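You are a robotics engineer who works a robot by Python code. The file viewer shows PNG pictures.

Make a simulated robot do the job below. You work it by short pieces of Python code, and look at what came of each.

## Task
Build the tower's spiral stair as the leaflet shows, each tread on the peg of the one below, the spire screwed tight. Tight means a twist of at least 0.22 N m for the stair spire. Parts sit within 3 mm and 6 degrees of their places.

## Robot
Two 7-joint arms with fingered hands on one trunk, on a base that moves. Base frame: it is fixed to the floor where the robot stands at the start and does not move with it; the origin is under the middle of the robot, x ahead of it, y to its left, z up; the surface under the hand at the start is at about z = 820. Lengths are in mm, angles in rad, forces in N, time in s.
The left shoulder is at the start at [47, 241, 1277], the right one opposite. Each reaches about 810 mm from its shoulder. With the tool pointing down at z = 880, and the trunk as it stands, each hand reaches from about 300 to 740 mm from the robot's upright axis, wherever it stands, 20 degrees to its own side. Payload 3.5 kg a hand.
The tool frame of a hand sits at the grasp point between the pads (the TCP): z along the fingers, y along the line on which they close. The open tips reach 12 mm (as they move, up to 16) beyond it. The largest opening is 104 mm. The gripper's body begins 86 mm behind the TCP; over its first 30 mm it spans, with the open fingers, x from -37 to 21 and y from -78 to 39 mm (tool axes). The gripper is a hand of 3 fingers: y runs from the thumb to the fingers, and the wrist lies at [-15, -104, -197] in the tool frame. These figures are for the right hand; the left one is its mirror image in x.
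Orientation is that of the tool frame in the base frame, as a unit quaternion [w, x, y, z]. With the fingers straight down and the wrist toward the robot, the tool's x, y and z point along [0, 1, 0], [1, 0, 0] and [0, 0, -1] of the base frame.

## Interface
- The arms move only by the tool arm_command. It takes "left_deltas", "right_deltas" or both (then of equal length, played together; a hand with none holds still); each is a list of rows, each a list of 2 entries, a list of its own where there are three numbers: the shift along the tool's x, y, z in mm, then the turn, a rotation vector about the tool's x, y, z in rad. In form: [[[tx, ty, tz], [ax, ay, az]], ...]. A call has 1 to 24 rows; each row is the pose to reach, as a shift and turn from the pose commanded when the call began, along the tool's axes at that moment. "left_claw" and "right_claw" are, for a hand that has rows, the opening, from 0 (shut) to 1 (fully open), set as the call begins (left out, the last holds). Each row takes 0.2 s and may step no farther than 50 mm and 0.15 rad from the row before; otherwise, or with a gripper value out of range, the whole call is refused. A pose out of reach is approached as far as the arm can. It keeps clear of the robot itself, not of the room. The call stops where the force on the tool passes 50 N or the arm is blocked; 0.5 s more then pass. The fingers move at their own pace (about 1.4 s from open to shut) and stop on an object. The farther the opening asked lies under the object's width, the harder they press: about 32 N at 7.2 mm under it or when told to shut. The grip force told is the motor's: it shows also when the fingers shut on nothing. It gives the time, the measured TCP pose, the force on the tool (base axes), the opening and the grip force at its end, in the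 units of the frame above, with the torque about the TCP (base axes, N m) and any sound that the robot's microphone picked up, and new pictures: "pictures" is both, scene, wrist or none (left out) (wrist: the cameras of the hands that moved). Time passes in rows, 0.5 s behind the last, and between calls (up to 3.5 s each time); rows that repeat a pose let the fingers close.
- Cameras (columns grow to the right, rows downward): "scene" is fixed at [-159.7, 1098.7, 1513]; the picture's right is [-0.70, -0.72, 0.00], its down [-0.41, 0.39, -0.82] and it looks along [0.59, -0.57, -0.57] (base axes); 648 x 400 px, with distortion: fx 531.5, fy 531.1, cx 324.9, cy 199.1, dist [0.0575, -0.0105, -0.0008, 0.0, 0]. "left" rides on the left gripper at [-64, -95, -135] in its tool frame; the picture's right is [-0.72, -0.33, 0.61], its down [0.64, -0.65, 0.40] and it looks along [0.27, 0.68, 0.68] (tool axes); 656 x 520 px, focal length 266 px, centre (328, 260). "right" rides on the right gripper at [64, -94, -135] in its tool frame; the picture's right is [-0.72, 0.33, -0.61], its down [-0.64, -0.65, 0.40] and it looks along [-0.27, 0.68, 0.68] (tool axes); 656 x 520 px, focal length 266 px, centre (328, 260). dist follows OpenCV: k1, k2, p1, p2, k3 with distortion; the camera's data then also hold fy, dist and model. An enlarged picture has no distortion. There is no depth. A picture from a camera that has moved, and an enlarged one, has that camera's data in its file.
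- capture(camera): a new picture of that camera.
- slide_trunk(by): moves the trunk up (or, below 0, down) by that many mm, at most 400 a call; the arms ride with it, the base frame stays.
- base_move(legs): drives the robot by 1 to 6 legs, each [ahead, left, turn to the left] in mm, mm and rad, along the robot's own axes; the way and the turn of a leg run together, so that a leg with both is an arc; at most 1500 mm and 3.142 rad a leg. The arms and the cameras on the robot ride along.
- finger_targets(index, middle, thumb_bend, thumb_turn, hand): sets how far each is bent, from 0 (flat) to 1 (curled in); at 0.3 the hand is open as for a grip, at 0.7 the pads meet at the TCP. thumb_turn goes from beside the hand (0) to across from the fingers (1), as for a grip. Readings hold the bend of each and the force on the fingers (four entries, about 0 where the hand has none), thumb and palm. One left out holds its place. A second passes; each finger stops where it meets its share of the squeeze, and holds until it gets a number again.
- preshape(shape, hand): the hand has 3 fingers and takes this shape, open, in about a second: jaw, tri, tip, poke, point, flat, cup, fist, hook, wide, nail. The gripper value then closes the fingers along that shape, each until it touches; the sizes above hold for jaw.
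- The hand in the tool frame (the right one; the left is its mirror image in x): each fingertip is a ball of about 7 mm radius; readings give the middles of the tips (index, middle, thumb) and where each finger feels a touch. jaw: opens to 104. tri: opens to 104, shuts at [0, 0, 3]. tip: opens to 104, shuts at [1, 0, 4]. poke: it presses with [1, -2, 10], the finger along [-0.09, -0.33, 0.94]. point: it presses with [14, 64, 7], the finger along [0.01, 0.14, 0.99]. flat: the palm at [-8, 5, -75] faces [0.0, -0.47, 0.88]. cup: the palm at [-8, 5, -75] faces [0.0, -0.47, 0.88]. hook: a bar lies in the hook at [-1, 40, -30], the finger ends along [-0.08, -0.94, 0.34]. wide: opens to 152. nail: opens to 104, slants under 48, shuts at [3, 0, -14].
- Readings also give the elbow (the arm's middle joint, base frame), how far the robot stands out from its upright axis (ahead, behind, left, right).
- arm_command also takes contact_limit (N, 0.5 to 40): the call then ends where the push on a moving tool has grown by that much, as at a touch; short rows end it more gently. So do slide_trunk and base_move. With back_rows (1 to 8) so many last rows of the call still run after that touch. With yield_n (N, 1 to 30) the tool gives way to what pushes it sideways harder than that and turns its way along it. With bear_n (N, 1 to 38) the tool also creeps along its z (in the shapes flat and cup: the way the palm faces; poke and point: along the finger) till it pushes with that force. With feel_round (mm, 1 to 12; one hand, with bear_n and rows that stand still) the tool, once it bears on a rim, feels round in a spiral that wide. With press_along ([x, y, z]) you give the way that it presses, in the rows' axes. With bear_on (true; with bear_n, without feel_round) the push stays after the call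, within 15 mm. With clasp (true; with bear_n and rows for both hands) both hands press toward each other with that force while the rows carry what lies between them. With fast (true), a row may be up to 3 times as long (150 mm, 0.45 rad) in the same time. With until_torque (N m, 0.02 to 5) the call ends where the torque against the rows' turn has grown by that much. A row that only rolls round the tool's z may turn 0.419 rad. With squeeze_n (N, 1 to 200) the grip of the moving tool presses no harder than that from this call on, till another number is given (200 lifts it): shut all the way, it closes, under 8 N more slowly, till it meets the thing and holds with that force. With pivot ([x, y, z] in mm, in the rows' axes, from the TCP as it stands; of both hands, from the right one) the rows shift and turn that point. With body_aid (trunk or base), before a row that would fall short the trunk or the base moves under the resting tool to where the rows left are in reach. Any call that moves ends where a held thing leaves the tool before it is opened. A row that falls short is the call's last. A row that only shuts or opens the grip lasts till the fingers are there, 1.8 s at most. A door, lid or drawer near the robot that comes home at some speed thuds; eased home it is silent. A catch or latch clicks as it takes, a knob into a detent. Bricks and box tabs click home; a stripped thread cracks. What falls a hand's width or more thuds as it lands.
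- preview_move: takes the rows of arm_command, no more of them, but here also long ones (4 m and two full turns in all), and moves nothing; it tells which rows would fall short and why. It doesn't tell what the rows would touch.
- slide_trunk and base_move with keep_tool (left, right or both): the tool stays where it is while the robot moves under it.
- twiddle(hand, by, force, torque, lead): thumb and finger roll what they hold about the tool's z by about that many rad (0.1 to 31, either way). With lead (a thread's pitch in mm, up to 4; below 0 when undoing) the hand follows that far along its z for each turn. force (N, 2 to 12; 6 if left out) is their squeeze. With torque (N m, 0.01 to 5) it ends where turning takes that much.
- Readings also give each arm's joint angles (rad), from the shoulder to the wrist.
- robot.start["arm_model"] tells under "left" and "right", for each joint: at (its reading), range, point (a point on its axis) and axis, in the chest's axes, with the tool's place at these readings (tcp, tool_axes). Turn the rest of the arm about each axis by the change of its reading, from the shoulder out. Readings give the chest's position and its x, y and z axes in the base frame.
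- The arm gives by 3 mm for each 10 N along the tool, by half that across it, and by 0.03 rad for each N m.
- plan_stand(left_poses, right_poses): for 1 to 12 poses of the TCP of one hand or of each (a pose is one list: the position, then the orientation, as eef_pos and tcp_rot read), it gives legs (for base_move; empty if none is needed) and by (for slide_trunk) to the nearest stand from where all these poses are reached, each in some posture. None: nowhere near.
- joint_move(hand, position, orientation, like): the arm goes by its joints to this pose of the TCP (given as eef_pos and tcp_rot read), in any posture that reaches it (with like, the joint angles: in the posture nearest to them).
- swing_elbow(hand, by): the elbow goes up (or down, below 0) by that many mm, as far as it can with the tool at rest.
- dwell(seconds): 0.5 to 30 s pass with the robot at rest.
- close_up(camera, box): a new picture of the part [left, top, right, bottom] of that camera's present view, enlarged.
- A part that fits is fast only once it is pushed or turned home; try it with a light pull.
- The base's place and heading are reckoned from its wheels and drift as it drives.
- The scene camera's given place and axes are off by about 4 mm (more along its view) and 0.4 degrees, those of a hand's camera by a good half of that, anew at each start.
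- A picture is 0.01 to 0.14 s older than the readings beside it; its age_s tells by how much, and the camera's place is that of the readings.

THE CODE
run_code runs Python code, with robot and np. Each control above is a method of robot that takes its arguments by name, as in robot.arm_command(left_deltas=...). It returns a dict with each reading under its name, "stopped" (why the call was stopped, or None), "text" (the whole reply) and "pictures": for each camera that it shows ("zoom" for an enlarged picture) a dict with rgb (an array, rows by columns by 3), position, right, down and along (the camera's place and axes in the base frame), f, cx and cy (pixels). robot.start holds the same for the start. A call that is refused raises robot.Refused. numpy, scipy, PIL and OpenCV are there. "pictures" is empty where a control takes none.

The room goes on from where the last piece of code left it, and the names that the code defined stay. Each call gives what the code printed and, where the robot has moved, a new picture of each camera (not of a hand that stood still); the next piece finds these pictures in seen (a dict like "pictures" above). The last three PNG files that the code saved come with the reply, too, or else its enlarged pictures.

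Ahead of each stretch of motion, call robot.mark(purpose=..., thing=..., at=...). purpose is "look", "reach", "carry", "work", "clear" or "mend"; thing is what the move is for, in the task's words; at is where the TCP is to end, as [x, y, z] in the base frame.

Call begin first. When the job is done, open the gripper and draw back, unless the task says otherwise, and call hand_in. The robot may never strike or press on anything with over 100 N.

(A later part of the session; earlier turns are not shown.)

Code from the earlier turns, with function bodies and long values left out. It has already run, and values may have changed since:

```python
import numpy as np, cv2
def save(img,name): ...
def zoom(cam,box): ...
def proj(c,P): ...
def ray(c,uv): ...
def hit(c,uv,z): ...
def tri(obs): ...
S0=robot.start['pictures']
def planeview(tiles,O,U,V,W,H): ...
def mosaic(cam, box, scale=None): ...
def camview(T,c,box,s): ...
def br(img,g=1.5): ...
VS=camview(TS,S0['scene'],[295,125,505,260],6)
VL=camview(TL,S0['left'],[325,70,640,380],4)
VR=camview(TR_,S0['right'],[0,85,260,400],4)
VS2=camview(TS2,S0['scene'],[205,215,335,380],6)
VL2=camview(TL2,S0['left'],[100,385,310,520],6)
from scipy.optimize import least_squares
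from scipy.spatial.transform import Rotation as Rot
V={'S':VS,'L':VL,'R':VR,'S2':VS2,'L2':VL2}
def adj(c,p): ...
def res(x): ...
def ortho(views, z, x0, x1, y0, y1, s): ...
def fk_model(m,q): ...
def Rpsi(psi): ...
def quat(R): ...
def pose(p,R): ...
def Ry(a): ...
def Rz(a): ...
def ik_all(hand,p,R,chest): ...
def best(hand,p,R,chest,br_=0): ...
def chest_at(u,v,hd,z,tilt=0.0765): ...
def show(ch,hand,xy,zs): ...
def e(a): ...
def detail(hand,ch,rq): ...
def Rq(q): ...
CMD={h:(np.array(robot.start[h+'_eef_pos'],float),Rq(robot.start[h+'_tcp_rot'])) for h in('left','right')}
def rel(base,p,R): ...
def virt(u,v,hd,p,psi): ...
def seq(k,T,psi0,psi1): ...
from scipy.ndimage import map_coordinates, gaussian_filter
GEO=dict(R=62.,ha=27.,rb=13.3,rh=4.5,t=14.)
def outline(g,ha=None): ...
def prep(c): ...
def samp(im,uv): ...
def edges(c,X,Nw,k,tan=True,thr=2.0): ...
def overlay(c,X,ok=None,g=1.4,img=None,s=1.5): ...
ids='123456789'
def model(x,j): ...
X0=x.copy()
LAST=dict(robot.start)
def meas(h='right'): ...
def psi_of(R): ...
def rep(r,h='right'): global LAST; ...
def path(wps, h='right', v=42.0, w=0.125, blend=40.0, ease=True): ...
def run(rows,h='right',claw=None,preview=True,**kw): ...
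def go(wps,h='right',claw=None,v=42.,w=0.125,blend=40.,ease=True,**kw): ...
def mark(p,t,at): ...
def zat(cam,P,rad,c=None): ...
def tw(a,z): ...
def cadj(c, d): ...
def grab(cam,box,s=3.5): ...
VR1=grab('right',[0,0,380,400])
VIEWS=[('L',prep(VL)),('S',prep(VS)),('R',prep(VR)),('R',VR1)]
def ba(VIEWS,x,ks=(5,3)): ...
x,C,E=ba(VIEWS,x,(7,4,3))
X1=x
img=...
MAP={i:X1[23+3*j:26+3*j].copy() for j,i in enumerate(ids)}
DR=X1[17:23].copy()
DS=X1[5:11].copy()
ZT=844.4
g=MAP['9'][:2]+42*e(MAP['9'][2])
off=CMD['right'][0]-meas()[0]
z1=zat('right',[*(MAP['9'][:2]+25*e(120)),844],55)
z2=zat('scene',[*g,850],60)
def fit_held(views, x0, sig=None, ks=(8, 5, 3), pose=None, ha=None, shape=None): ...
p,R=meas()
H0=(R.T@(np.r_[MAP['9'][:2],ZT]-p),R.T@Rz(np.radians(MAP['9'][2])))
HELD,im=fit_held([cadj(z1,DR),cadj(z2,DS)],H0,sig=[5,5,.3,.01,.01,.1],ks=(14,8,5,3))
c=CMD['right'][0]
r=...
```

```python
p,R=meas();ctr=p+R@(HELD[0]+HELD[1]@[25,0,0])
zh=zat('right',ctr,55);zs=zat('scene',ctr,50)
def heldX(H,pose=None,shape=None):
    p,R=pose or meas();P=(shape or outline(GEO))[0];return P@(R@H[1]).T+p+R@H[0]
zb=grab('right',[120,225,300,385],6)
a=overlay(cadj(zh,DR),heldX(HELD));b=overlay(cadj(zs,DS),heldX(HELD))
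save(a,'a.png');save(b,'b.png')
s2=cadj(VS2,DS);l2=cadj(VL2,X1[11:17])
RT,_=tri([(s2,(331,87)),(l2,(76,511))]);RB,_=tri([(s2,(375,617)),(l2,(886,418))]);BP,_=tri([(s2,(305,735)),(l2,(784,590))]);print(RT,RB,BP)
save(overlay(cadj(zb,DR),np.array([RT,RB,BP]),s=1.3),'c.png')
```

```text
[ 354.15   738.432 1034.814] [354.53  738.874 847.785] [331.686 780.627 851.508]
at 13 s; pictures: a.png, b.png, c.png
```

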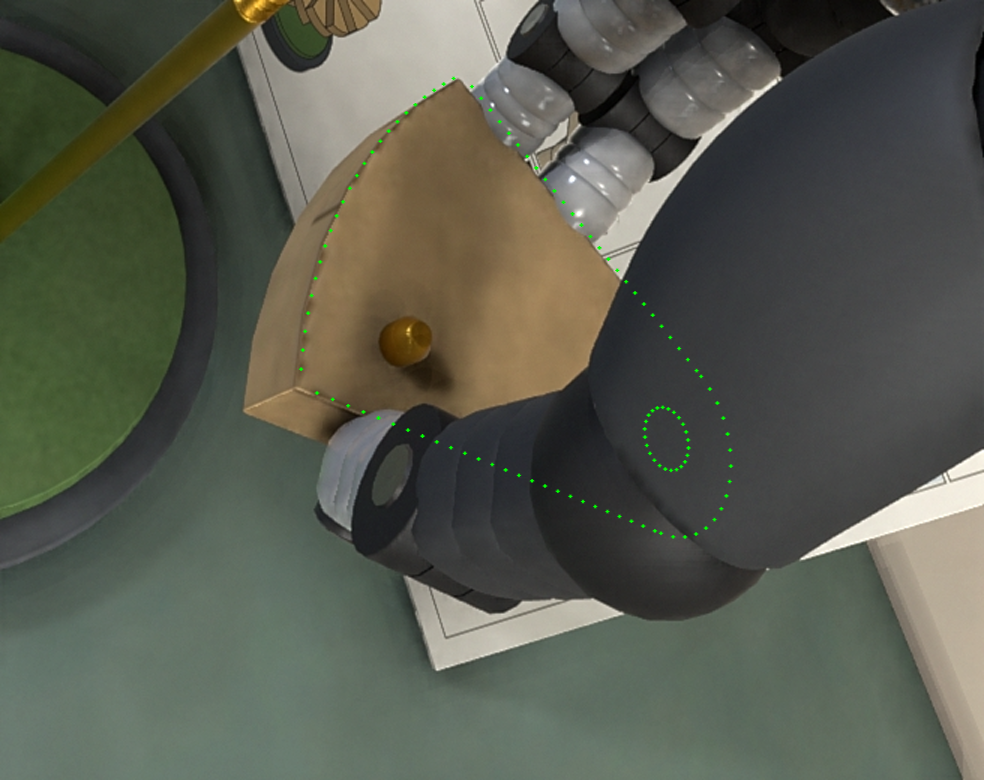

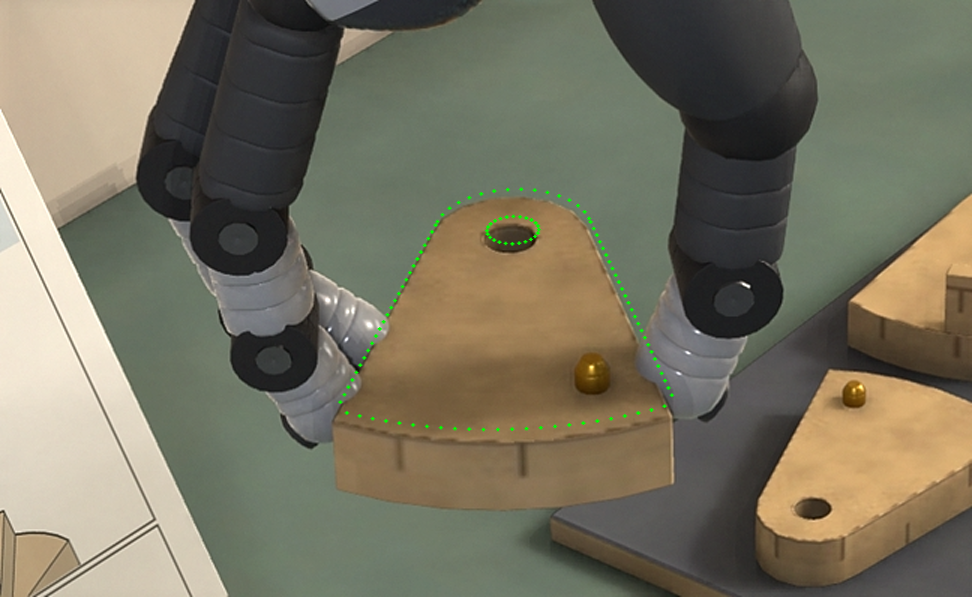

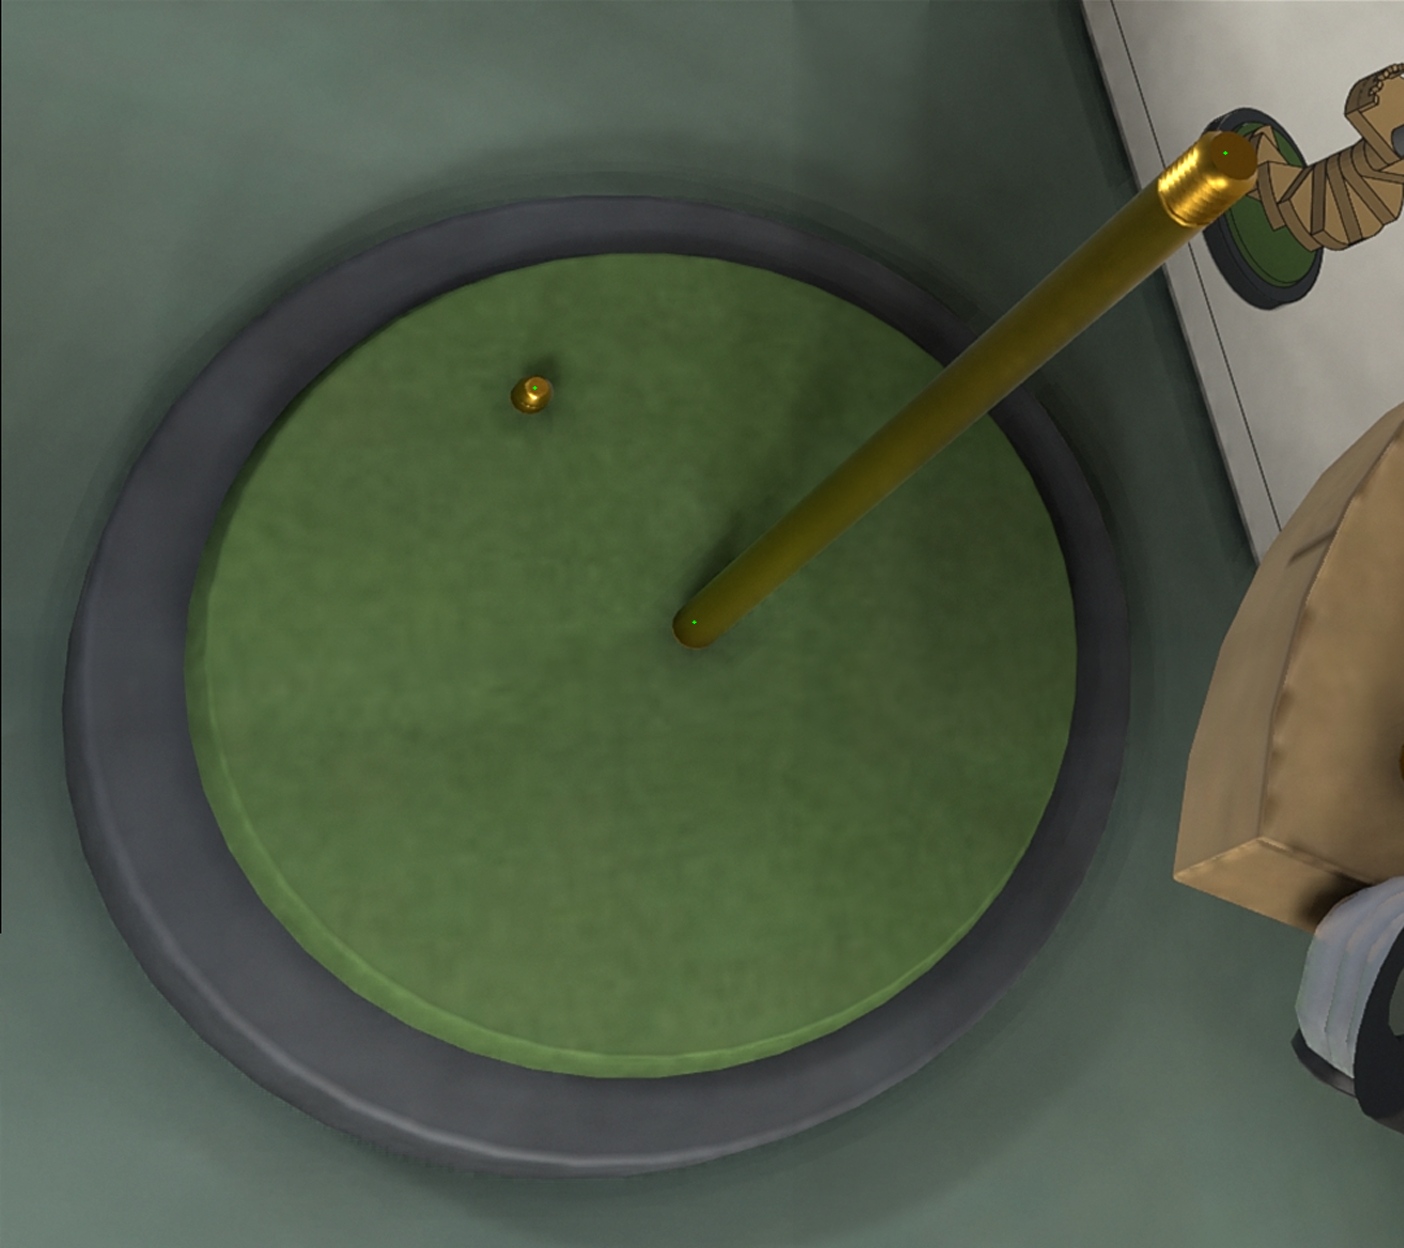

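```python
def crop(c,P,half=40,s=6,g=1.5,marks=None):
    u,v=proj(c,P)[0];u0,v0=int(round(u))-half,int(round(v))-half
    M=np.array([[s,0,-u0*s+(s-1)/2],[0,s,-v0*s+(s-1)/2]],float)
    im=cv2.warpAffine(br(c['rgb'],g),M,(2*half*s,2*half*s),flags=cv2.INTER_CUBIC)
    if marks is not None:
        for q in proj(c,marks): cv2.circle(im,(int(((q[0]-u0)*s-.5)*16),int(((q[1]-v0)*s-.5)*16)),22,(0,255,0),-1,cv2.LINE_AA,4)
    return im,(u0,v0)
def ring(P,r,n=16,R=np.eye(3)): a=np.arange(n)*2*np.pi/n;return np.array(P)+r*np.c_[np.cos(a),np.sin(a),0*a]@R.T
ZZ={}
rows_=[]
for cam,D in(('scene',DS),('right',DR)):
    ims=[]
    for n,P,rr in(('T',RT,2.7),('B',RB,4),('P',BP+[0,0,2],1.2)):
        z=zat(cam,P,1);ZZ[cam,n]=z;im,o=crop(cadj(z,D),P,marks=ring(P,rr));ims.append(im);print(cam,n,o)
    rows_.append(np.hstack(ims))
save(np.vstack(rows_),'a.png')
```

```text
scene T (299, 169)
scene B (297, 166)
scene P (297, 166)
right T (288, 206)
right B (286, 208)
right P (286, 207)
at 13 s; pictures: a.png
```

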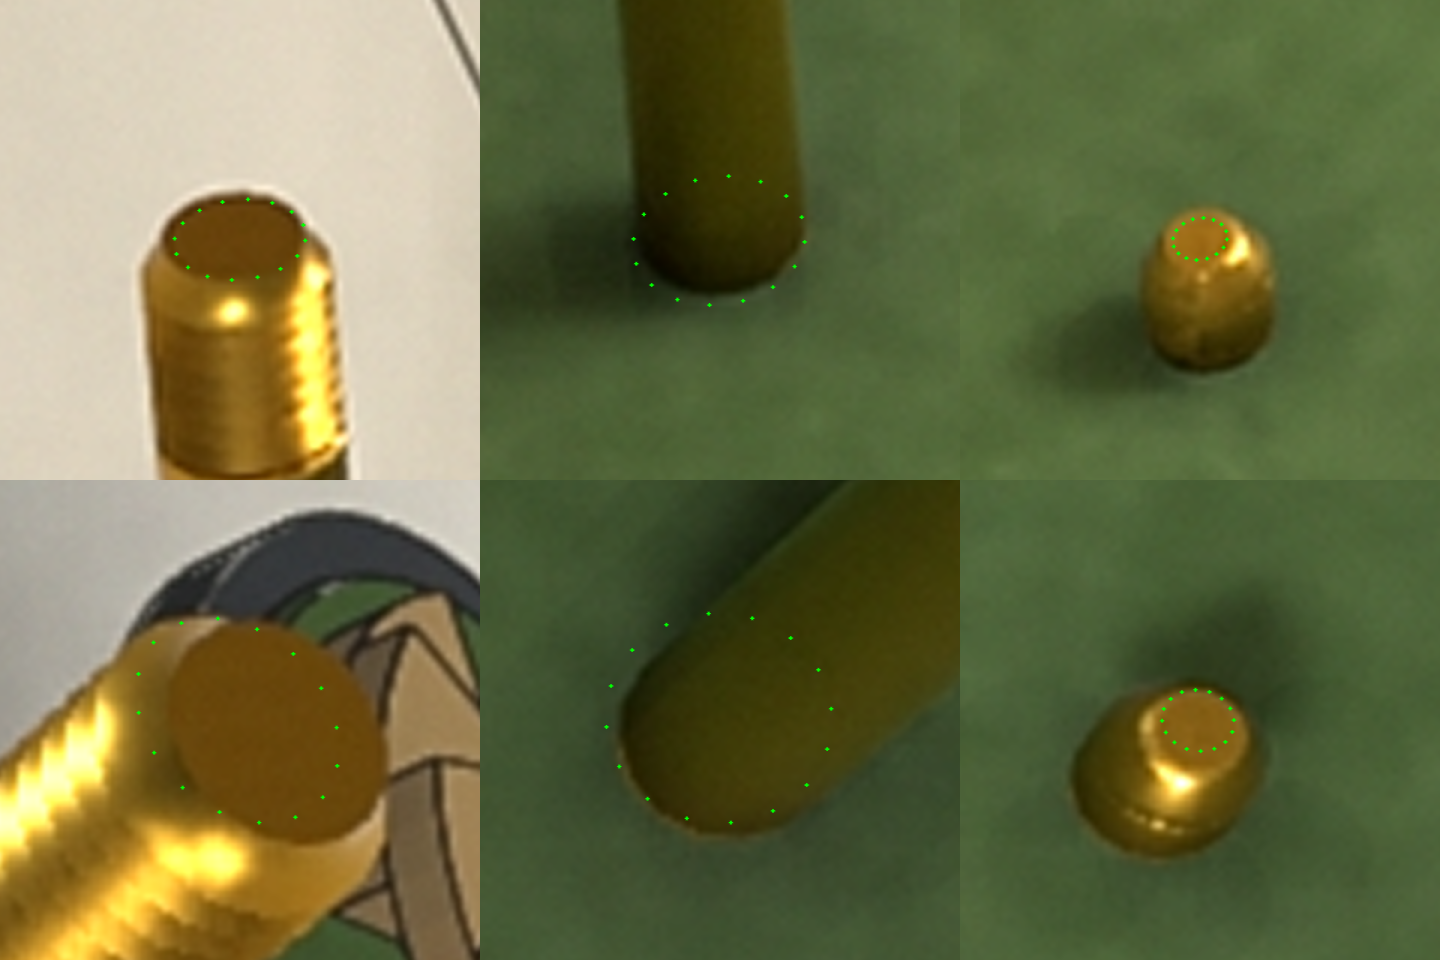

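```python
def edges2(c,X,Nw,k,mode,thr=2.5):
    # mode per point: 0 = brightness step (inside brighter), 1 = wood against anything else
    prep(c)
    if '_t' not in c: c['_t']=c['_c'][...,0]-c['_c'][...,2]*0.6-c['_c'][...,1]*0.4
    uv=proj(c,X);T=np.cross(Nw,[0,0,1.]);t=proj(c,X+0.1*T)-uv;t/=np.linalg.norm(t,axis=1)[:,None]
    n=np.c_[t[:,1],-t[:,0]];n*=np.sign(((proj(c,X+0.1*Nw)-uv)*n).sum(1))[:,None]
    s=np.arange(-k-2,k+2.01,0.25);pg=0;pt=0
    for o in(-2,-1,0,1,2):
        q=uv[:,None]+s[None,:,None]*n[:,None]+o*t[:,None];pg=pg+samp(c['_g'],q)/5;pt=pt+samp(c['_t'],q)/5
    pr=np.where(mode[:,None]==1,pt*2,pg)
    g=gaussian_filter(-np.gradient(pr,s,axis=1),(0,2));i=(g*np.exp(-0.5*(s/(k*1.2))**2)).argmax(1);ii=np.arange(len(i))
    wv=np.clip(g-0.5*g[ii,i][:,None],0,None)*(np.abs(s[None]-s[i][:,None])<2.5);so=(wv*s).sum(1)/np.maximum(wv.sum(1),1e-6)
    tgt=uv+so[:,None]*n;h,w=c['_g'].shape
    ok=(g[ii,i]>thr)&(np.abs(so)<k)&(tgt[:,0]>4)&(tgt[:,0]<w-4)&(tgt[:,1]>4)&(tgt[:,1]<h-4)
    def wood(q):
        r,gg,b=[samp(c['_c'][...,j],q) for j in range(3)];return (r>1.3*b)&(r>1.08*gg)&(r>35)&(b>0.25*r)
    ok&=wood(tgt-3.5*n)
    ok&=np.where(mode==1,~wood(tgt+4*n),True)
    return tgt,n,ok
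def visible(c,B,o,shape,t):
    # model points that make a sure edge in this view
    P,N,K=shape;X=P@B.T+o;Nw=N@B.T;d=c['position']-X;fc=(Nw*d).sum(1)/np.linalg.norm(d,axis=1)
    top=(fc<-0.03)&(K!=3);bot=(fc>0.06)&(K!=3);ho=K==3
    Pm=np.r_[P[top],P[bot]-[0,0,t],P[ho]];Nm=np.r_[N[top],N[bot],N[ho]]
    return Pm,Nm,np.r_[np.ones(top.sum()+bot.sum()),np.zeros(ho.sum())].astype(int)
def ptrans(c,a):
    # carry a camera from the start frame into the present one
    R=Rz(a[2]);o=dict(c);cc=np.array([354,739,0.]);o['position']=R@(c['position']-cc)+cc+[a[0],a[1],0]
    for k in('right','down','along'): o[k]=R@c[k]
    return o
PO={('scene','T'):(338.0,208.5),('scene','B'):(337.0,204.3),('scene','P'):(337.5,205.3),('right','T'):(334.2,248.3),('right','B'):(327.7,249.7),('right','P'):(325.7,248.3)}
p,R=meas();SHP=outline(GEO);A0=HELD[1]
for c in(zh,zs):prep(c)
xp=np.r_[0,0,0, np.zeros(6), np.zeros(6), HELD[0],0,0,0, RT,RB[2],BP+[0,0,2],14,0,0]
sg=np.r_[4,4,.006, [.5,.5,1],[.0007]*3, [.5]*3,[.0015]*3, 3,3,1,.03,.03,.05, 9,9,3,3,9,9,3,1,.3,.3]
def unpack(x):
    cs=lambda c:ptrans(cadj(c,DS+x[3:9]),x[:3]);ch=lambda c:cadj(c,DR+x[9:15])
    return cs,ch,R@A0@Rot.from_rotvec(x[18:21]).as_matrix(),p+R@x[15:18],{'T':x[21:24],'B':np.r_[x[21:23]+x[29:31],x[24]],'P':x[25:28]}
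x=xp.copy()
for k in(12,7,4,3):
    cs,ch,B,o,Q=unpack(x);D=[]
    for c in(ch(zh),cs(zs)):
        Pm,Nm,md=visible(c,B,o,SHP,x[28]);D.append((Pm,)+edges2(c,Pm@B.T+o,Nm@B.T,k,md))
    def f(x):
        cs,ch,B,o,Q=unpack(x);r=[]
        for c,(Pm,t,n,ok) in zip((ch(zh),cs(zs)),D):
            Pm=Pm.copy();Pm[Pm[:,2]<0,2]=-x[28];r.append(((proj(c,Pm@B.T+o)-t)*n).sum(1)[ok])
        for (cam,n),uv in PO.items(): r.append(3*(proj((cs if cam=='scene' else ch)(ZZ[cam,n]),Q[n])[0]-uv))
        for n,uv in(('T',(76,511)),('B',(886,418))): r.append(0.7*(proj(ptrans(l2,x[:3]),Q[n])[0]-uv))
        return np.concatenate(r+[1.5*(x-xp)/sg])
    s=least_squares(f,x,loss='soft_l1',f_scale=1,x_scale='jac');x=s.x
np.set_printoptions(precision=4)
print('drift',x[:3],'ds',x[3:9],'dr',x[9:15]);print('held',x[15:18],np.degrees(x[18:21]),'t',x[28]);cs,ch,B,o,Q=unpack(x);print(Q);print(np.median(np.abs(s.fun)),s.fun[-31-16:-31])
print('hole',o,'normal',B[:,2],'theta',np.degrees(np.arctan2(B[1,0],B[0,0])));d=Q['P']-Q['B'];print('peg',np.hypot(*d[:2]),np.degrees(np.arctan2(d[1],d[0])),d[2])
for c,dd,nm in zip((ch(zh),cs(zs)),D,'ab'): save(overlay(c,dd[0]@B.T+o,dd[3]),nm+'.png')
X2=x.copy()
```

```text
drift [ 1.0386 -0.2944  0.0001] ds [ 0.1345 -0.0808 -0.1343  0.      0.0004 -0.0002] dr [-0.2184  0.0847  0.1512 -0.0001  0.0016 -0.0007]
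held [-40.0003  -1.267   -1.1367] [-0.224   0.6995 -0.0736] t 13.742205402795555
{'T': array([ 355.1997,  737.9142, 1034.9573]), 'B': array([355.2193, 738.0079, 848.3878]), 'P': array([332.0699, 779.9302, 853.9965])}
0.24374776604722628 [-0.771  -0.4865  0.4362  0.2483  0.1611  0.1018 -0.5692  0.1819  0.3929  0.0357  0.1157 -0.0748 -0.6248 -0.7907 -0.1704  0.5984]
hole [ 376.0814  643.1925 1078.205 ] normal [-0.0009  0.0125  0.9999] theta 137.40364301784305
peg 47.88918686977102 118.90745530356814 5.6086696823556395
at 13 s; pictures: a.png, b.png
```

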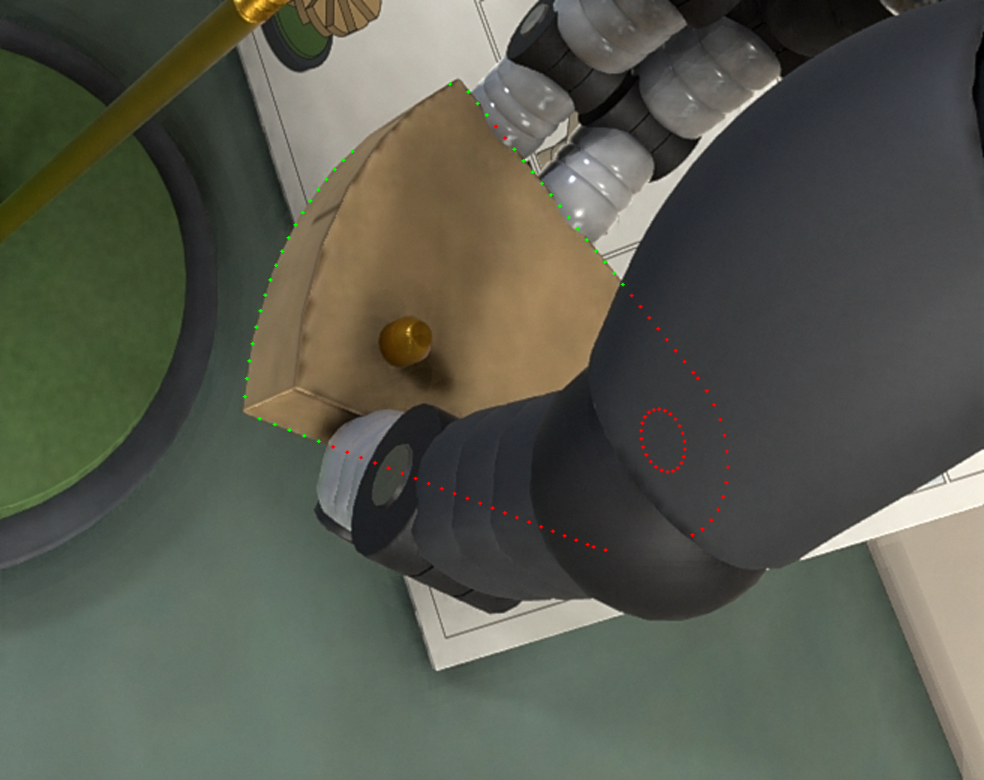

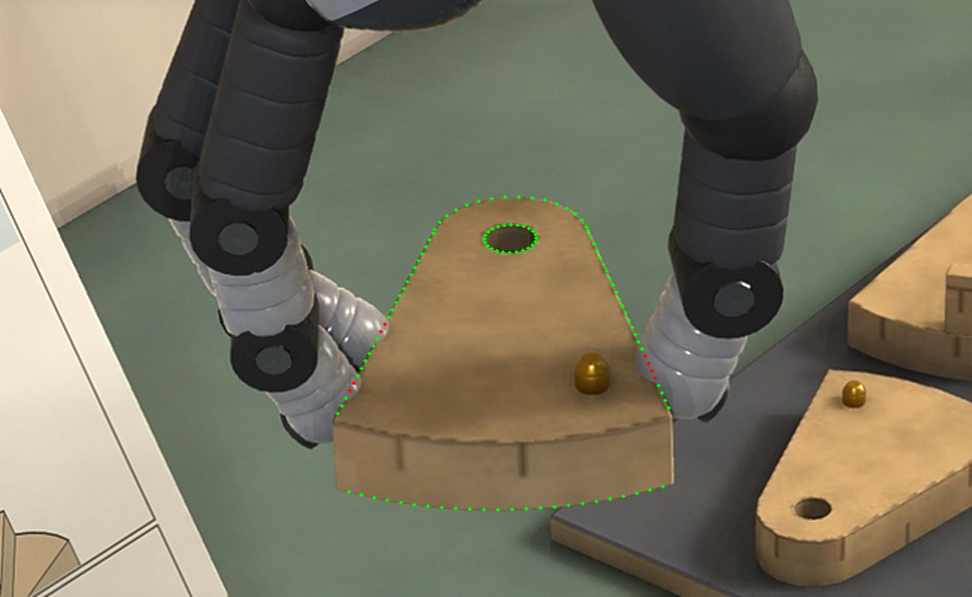

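```python
np.set_printoptions(precision=3)
DRIFT=X2[:3].copy();DS2=DS+X2[3:9];DR=DR+X2[9:15];TT=13.8
CS=lambda c:ptrans(cadj(c,DS2),DRIFT)
CH=lambda c:cadj(c,DR)
RT=Q['T'].copy();RB=Q['B'].copy();TH1=136.9
HELD=(R.T@(o-p),R.T@B)
def tcp_for(H,xy,ztop,th):
    R=Rz(np.radians(th))@H[1].T;return np.r_[xy[:2],ztop]-R@H[0],R
def look(H,shape=None,sig=(2,2,1.,.015,.015,.03),ks=(10,6,4,3),use=(0,1),rad=(55,50),extra=None,t=None):
    shape=shape or SHP;t=t or TT;p,R=meas();ctr=p+R@(H[0]+H[1]@[25,0,-5])
    cams=[CH(prep(zat('right',ctr,rad[0]))),CS(prep(zat('scene',ctr,rad[1])))]
    xp=np.r_[H[0],0,0,0,0,0,0];x=xp.copy();sg=np.r_[sig,.3,.3,.3]
    def un(x): return R@H[1]@Rot.from_rotvec(x[3:6]).as_matrix(),p+R@x[:3]
    for k in ks:
        B,o=un(x);D=[]
        for j,c in enumerate(cams):
            Pm,Nm,md=visible(c,B,o,shape,t);a=edges2(c,Pm@B.T+o+j*x[6:9],Nm@B.T,k,md);D.append((Pm,a[0],a[1],a[2]&(j in use)))
        def f(x):
            B,o=un(x);return np.concatenate([((proj(c,Pm@B.T+o+j*x[6:9])-tg)*n).sum(1)[ok] for j,(c,(Pm,tg,n,ok)) in enumerate(zip(cams,D))]+[1.5*(x-xp)/sg])
        s=least_squares(f,x,loss='soft_l1',f_scale=0.7,x_scale='jac');x=s.x
    B,o=un(x);ims=[overlay(c,d[0]@B.T+o+j*x[6:9],d[3],s=1.25) for j,(c,d) in enumerate(zip(cams,D))]
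    if extra is not None: ims=[overlay(c,extra,img=i,s=1.25) for c,i in zip(cams,ims)]
    h=max(i.shape[0] for i in ims);save(np.hstack([np.pad(i,((0,h-i.shape[0]),(0,0),(0,0))) for i in ims]),'a.png')
    th=np.degrees(np.arctan2(B[1,0],B[0,0]))
    print('in hand',x[:3],'turn',np.degrees(x[3:6]),'scene gap',x[6:9],'n',[int(d[3].sum()) for d in D],'med %.2f'%np.median(np.abs(s.fun)))
    print('hole-rod',o[:2]-RT[:2],'scene',o[:2]+x[6:8]-RT[:2],'top z %.2f'%o[2],'theta %.2f'%th,'tilt deg',np.degrees(B[:2,2]))
    global LOOK;LOOK=dict(cams=cams,B=B,o=o,gap=x[6:9],th=th)
    return (x[:3],R.T@B)
pt,Rt=tcp_for(HELD,RT,RT[2]+TT+5,TH1)
mark('carry','first tread',pt)
r=go([(pt+[3,-12,14],Rt),(pt,Rt)],v=30,blend=15)
print(pt,r['right_fingertips'],r['right_finger forces'])
HELD=look(HELD,extra=ring(RT,2.9))
```

```text
t 14.4 stop None p [ 325.5  764.7 1050.7] psi 46.82 z-axis [ 0.001  0.004 -1.   ] F [-0.6, 0.4, 0.6] T [0.02, -0.02, -0.02] open 40.8 grip 14.8
    ["right joints allow a turn about the tool's z of: [1.92, -3.84]"]
[ 326.964  766.284 1052.828] [[6.1, 29.5, 4.1], [-10.4, 25.7, 3.4], [-0.8, -29.8, 4.0]] [8.7, 4.4, 0.1, 0.0, 13.1, 0.0]
in hand [-41.223  -0.308  -1.229] turn [ 0.034  0.14  -0.087] scene gap [ 0.049  0.464 -0.032] n [41, 98] med 0.29
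hole-rod [ 0.149 -1.651] scene [ 0.198 -1.187] top z 1051.87 theta 136.95 tilt deg [-0.23   0.262]
at 14 s; pictures: scene, right, a.png
```

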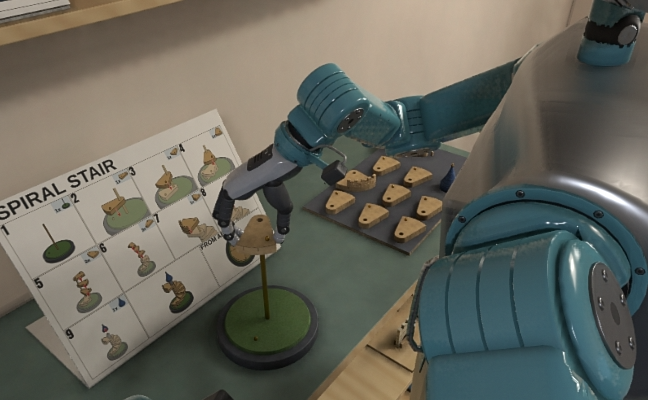

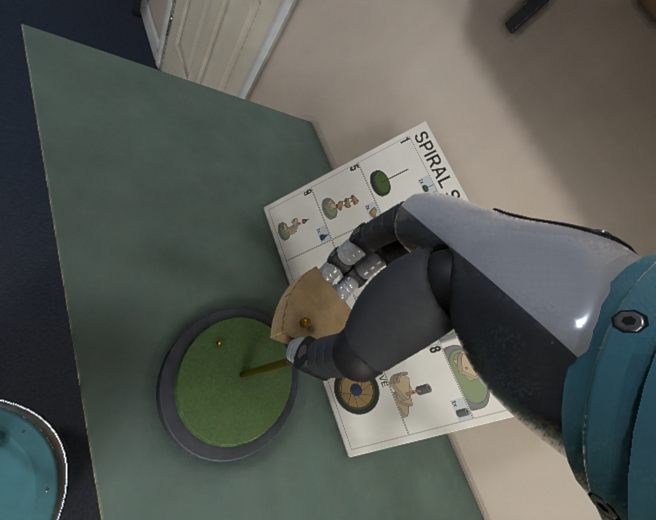

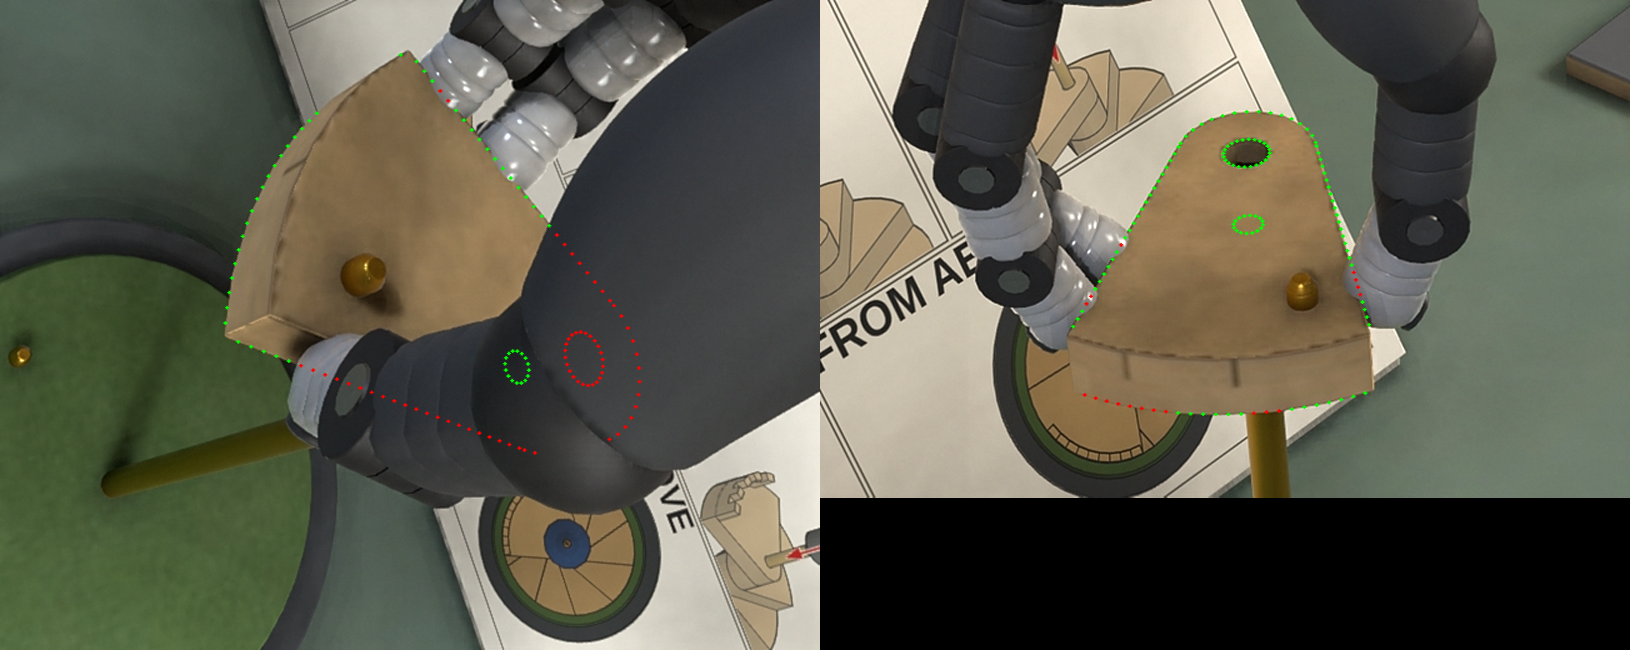

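```python
def camR(c): return Rot.from_matrix(np.stack([c['right'],c['down'],c['along']],1)).as_matrix()
def Rzp(psi,z):
    z=np.array(z,float);z/=np.linalg.norm(z);y=np.r_[e(psi),0];y[2]=-(y[:2]@z[:2])/z[2];y/=np.linalg.norm(y);return np.stack([np.cross(y,z),y,z],1)
cn=robot.capture(camera='right')['pictures']['right']
data=[(S0['right'],robot.start['right_eef_pos'],Rq(robot.start['right_tcp_rot'])),(VR1,[467.3,104.3,890.6],Rzp(30.25,[.002,-.004,-1])),(z1,[468.7,100.9,842.3],Rzp(29.74,[.002,-.001,-1])),(zh,[347.6,671.3,1076.9],Rzp(47.18,[0,-.006,-1])),(cn,*meas())]
np.set_printoptions(precision=4)
for c,p,R in data: print(R.T@(c['position']-p),Rot.from_matrix(R.T@camR(c)).as_rotvec())
print(cn['position'],LOOK['cams'][0]['position'],CMD['right'][0])
np.set_printoptions(precision=3)
```

```text
[  63.1919  -94.2919 -135.5775] [-0.6818  0.836   2.3416]
[  64.0015  -95.1411 -135.8596] [-0.6762  0.838   2.3468]
[  64.1981  -95.1069 -136.9378] [-0.6782  0.8352  2.3469]
[  63.7901  -95.9408 -135.7404] [-0.6794  0.8371  2.3416]
[  62.7991  -94.7066 -136.4609] [-0.6798  0.8356  2.3467]
[ 214.7  738.1 1186.9] [ 214.627   737.7894 1185.8016] [ 326.9645  766.2838 1052.8283]
at 14 s; pictures: none, as the robot has not moved
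```

```python
MC=np.array([63.6,-95.0,-136.1]);RM=Rot.from_rotvec([-0.679,0.8364,2.3447]).as_matrix()
_mc={}
def meas(h='right'):
    if h!='right': return np.array(LAST[h+'_eef_pos'],float),Rq(LAST[h+'_tcp_rot'])
    if _mc.get('t')!=LAST['clock']:
        c=robot.capture(camera='right')['pictures']['right'];R=camR(c)@RM.T;_mc.update(t=LAST['clock'],v=(c['position']-R@MC,R))
    return _mc['v'][0].copy(),_mc['v'][1].copy()
def sync():
    p,R=meas();print('   track err',p-CMD['right'][0],np.degrees(Rot.from_matrix(R@CMD['right'][1].T).as_rotvec()));CMD['right']=(p,R)
p,R=meas();HELD=(R.T@(LOOK['o']+LOOK['gap']*0.6-p),R.T@LOOK['B']);print(HELD[0]);sync()
pt,Rt=tcp_for(HELD,RT,RT[2]+TT+2,TH1)
mark('work','first tread',pt-[0,0,188])
r=run([(pt,Rt),(pt-[0,0,2],Rt),(pt-[0,0,5],Rt),(pt-[0,0,10],Rt),(pt-[0,0,16],Rt),(pt-[0,0,24],Rt)],contact_limit=2.5)
print(r['right_finger forces']);sync()
HELD=look(HELD,extra=ring(RT,2.9))
```

```text
[-40.085  -0.108  -0.909]
   track err [-0.688 -2.174 -1.822] [-0.154 -0.126  0.024]
t 16.4 stop None p [ 325.805  765.544 1026.817] psi 46.57 z-axis [-0.006  0.01  -1.   ] F [-0.1, 0.7, -0.9] T [0.02, 0.04, -0.04] open 40.8 grip 15.1
    ["right joints allow a turn about the tool's z of: [0.524, -3.84]"]
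[8.8, 4.6, 0.0, 0.0, 13.4, 0.0]
   track err [-0.315  0.031  0.66 ] [ 0.114  0.162 -0.082]
in hand [-40.058  -0.664  -1.239] turn [ 0.07   0.145 -0.225] scene gap [1.306 0.192 0.178] n [40, 92] med 0.32
hole-rod [-0.752 -0.4  ] scene [ 0.554 -0.208] top z 1027.61 theta 136.59 tilt deg [0.104 0.036]
at 16 s; pictures: scene, right, a.png
```

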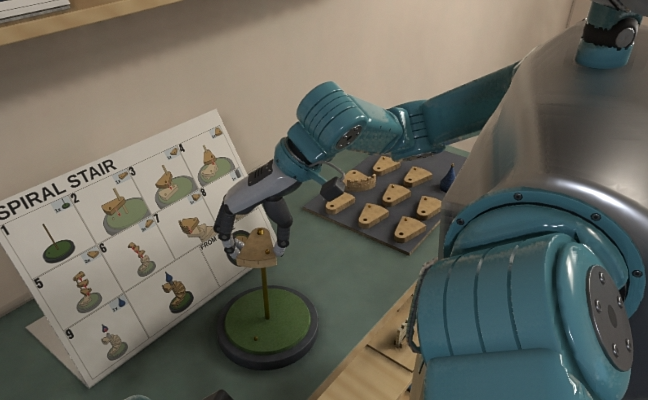

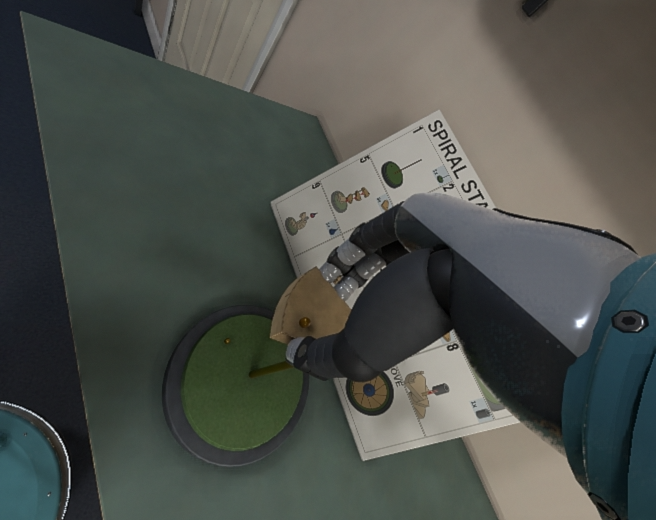

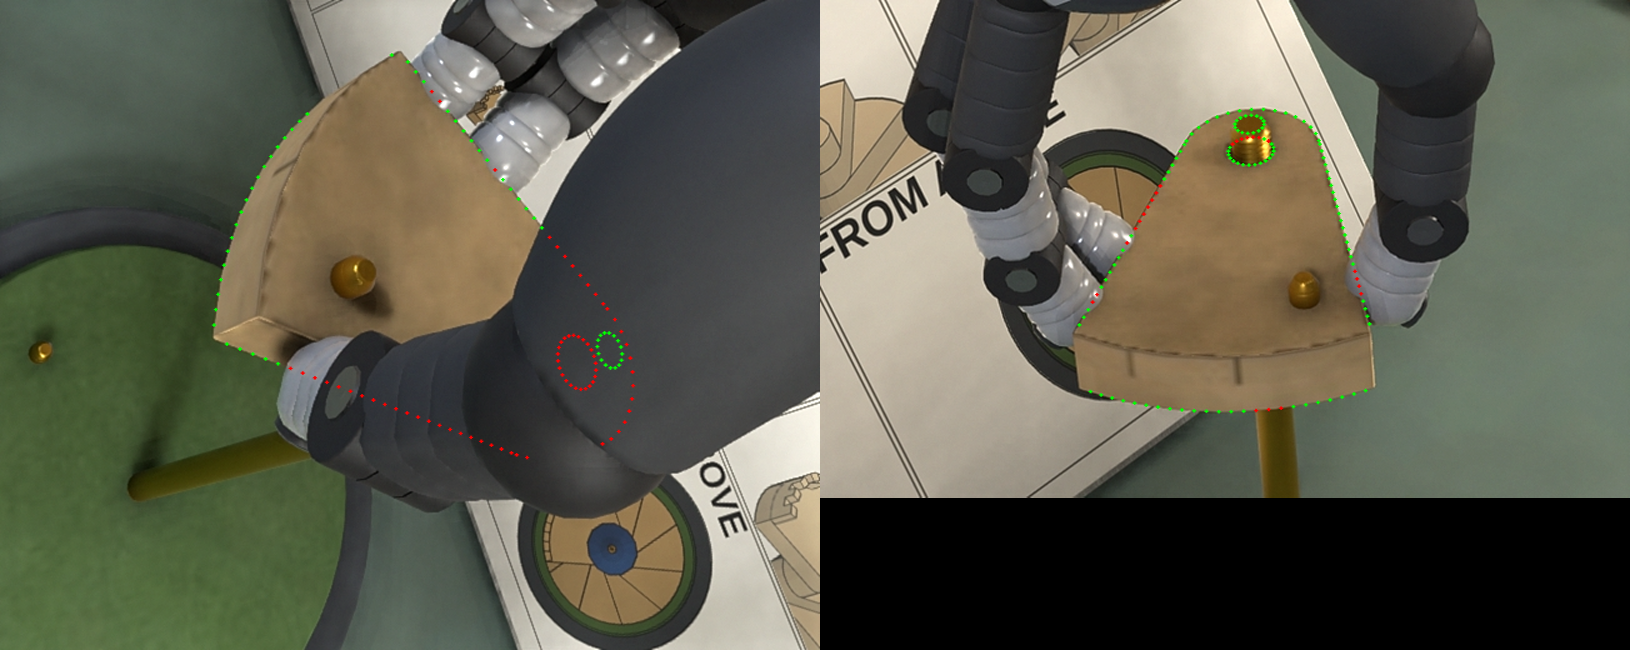

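```python
def shifted(d,dth=0,piv=None):
    p,R=CMD['right'];Q=Rz(np.radians(dth));piv=np.r_[RT[:2],p[2]] if piv is None else piv
    return Q@(p-piv)+piv+np.array(d,float),Q@R
def line(d,dth=0,step=20.,first=None):
    n=max(1,int(np.ceil(np.linalg.norm(d)/step)));return [shifted(np.array(d)*(i+1)/n,dth*(i+1)/n) for i in range(n)]
dz=RB[2]+TT+8-LOOK['o'][2]
r=run(line([-0.2,0.2,dz],0.3),contact_limit=3)
print(r['right_finger forces'],meas()[0]-CMD['right'][0])
HELD=look(HELD,extra=np.r_[ring(RT,2.9),ring(Q['P'],1.5,8)])
```

```text
t 17.5 stop stopped in row 1 (right hand): the force on the tool changed by as much as was asked; the commanded pose now lies on the row's line, as far along as the tool got p [ 327.434  765.452 1021.04 ] psi 46.69 z-axis [-0.006  0.011 -1.   ] F [0.0, 0.2, 0.1] T [0.02, 0.0, 0.0] open 40.8 grip 15.1
    ["right joints allow a turn about the tool's z of: [0.524, -3.84]", "stopped in row 1 (right hand): the force on the tool changed by as much as was asked; the commanded pose now lies on the row's line, as far along as the tool got"]
[9.0, 4.8, 0.0, 0.0, 13.8, 0.1] [0. 0. 0.]
in hand [-39.987  -1.004  -1.825] turn [-0.132  1.187 -0.455] scene gap [0.045 0.37  0.031] n [41, 88] med 0.39
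hole-rod [ 0.654 -0.638] scene [ 0.699 -0.267] top z 1022.38 theta 136.26 tilt deg [-0.842  0.685]
at 18 s; pictures: scene, right, a.png
```

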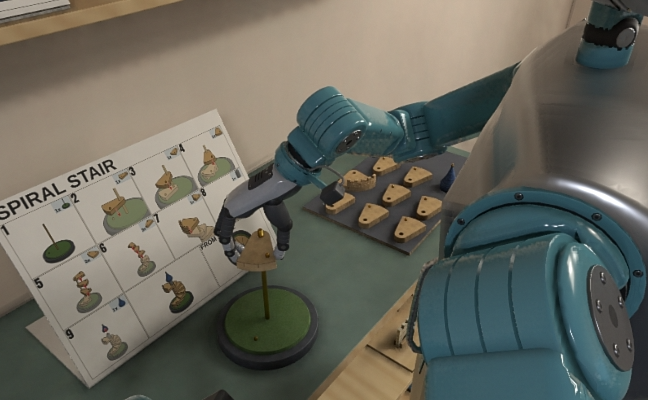

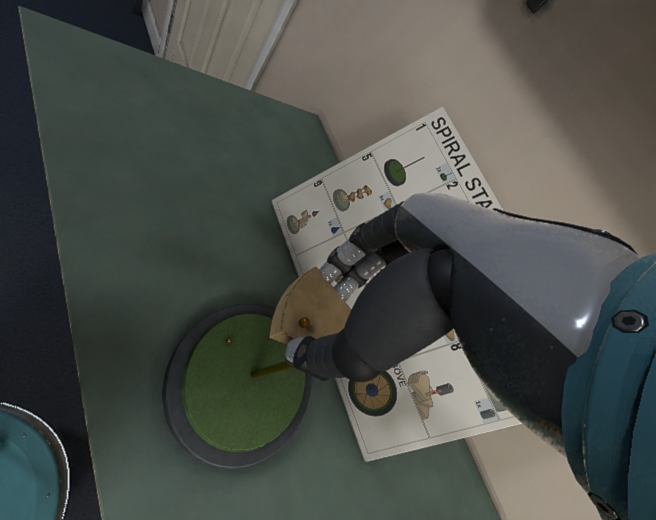

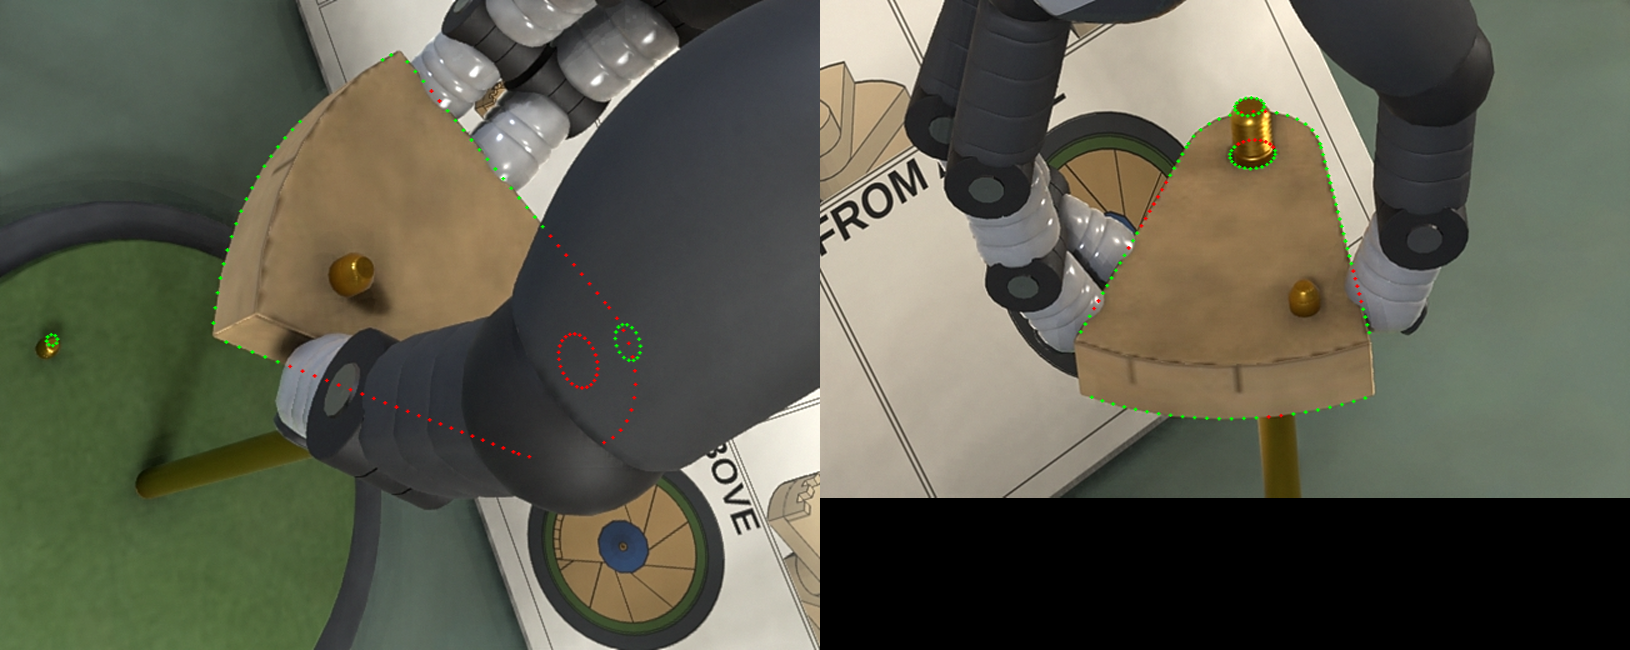

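```python
z=CS(zat('scene',LOOK['o'],1));im,o_=crop(z,LOOK['o'],half=45,s=8,g=1.6)
im2,_=crop(z,LOOK['o'],half=45,s=8,g=1.6,marks=np.r_[ring(np.r_[RT[:2],LOOK['o'][2]],4.5,24),ring(RT,2.9)])
save(np.hstack([im,im2]),'a.png')
print(LAST['right_joint angles'],LAST['chest position'])
```

```text
[0.948, 0.288, -1.094, 2.122, 0.506, -1.688, 0.88] [-23.9, 632.0, 1276.4]
at 18 s; pictures: a.png
```

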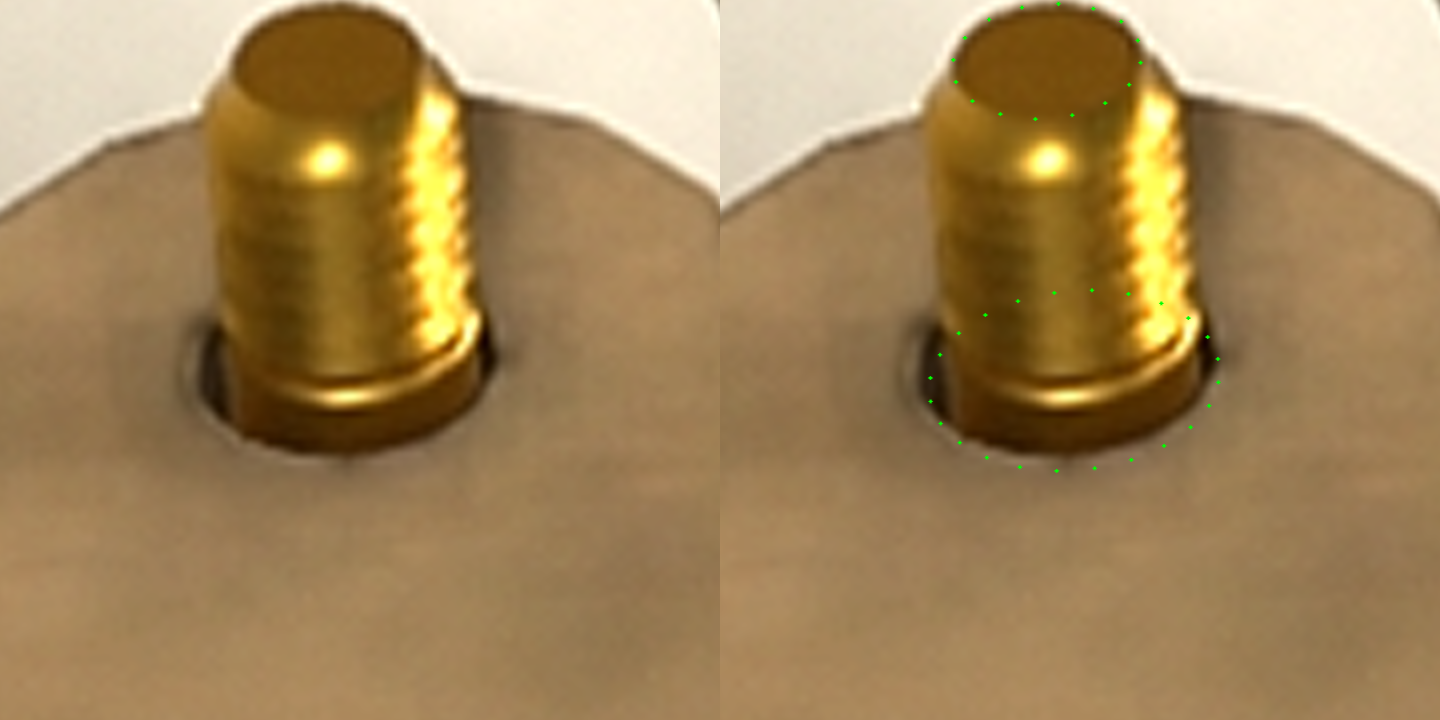

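```python
def rmean(*Rs): return Rot.from_matrix(Rs).mean().as_matrix()
print(np.degrees(Rot.from_matrix(meas()[1]@Rt.T).as_rotvec()),np.degrees(Rot.from_matrix(Rq(LAST['right_tcp_rot'])@Rt.T).as_rotvec()))
Rnow=rmean(meas()[1],Rq(LAST['right_tcp_rot']),Rt);CMD['right']=(CMD['right'][0],Rnow)
def corr(dxy,dz,th,level=1.0):
    # pose that moves the held tread (as last looked at) by dxy,dz, turns it to th and levels it
    p,R=CMD['right'];B=R@HELD[1];o=p+R@HELD[0]
    w=Rot.from_matrix(Rz(np.radians(th))@B.T).as_rotvec();w[:2]*=level;w[2]=np.radians((th-LOOK['th']+180)%360-180)
    Q_=Rot.from_rotvec(w).as_matrix();o=o-[0,0,TT/2];return Q_@(p-o)+o+np.r_[dxy,dz],Q_@R
p1,R1=corr([-0.6,0.35],0,TH1,0.8)
dz=RB[2]+TT+8-LOOK['o'][2]
rows=[(p1+[0,0,-2],R1)]+[(p1+[0,0,z],R1) for z in np.linspace(-2,dz,9)[1:]]
r=run(rows,contact_limit=4)
print(r['right_finger forces'],meas()[0]-CMD['right'][0])
HELD=look(HELD,extra=np.r_[ring(RT,2.9),ring(Q['P'],1.5,8)])
```

```text
[0.187 0.169 0.039] [0.134 0.086 0.018]
t 19.3 stop stopped in row 3 (right hand): the force on the tool changed by as much as was asked; the commanded pose now lies on the row's line, as far along as the tool got p [ 325.967  766.869 1002.645] psi 47.43 z-axis [-0.015  0.021 -1.   ] F [0.5, -2.4, -0.3] T [-0.04, 0.0, -0.08] open 41.4 grip 15.2
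    ["right joints allow a turn about the tool's z of: [0.524, -3.84]", "stopped in row 3 (right hand): the force on the tool changed by as much as was asked; the commanded pose now lies on the row's line, as far along as the tool got"]
[9.4, 4.3, 0.0, 0.0, 14.8, 0.0] [0. 0. 0.]
in hand [-40.526  -1.621  -3.464] turn [-0.221  0.571  0.892] scene gap [0.186 0.053 0.254] n [39, 84] med 0.27
hole-rod [-0.44   0.284] scene [-0.254  0.336] top z 1005.09 theta 137.88 tilt deg [-0.914  0.354]
at 19 s; pictures: scene, right, a.png
```

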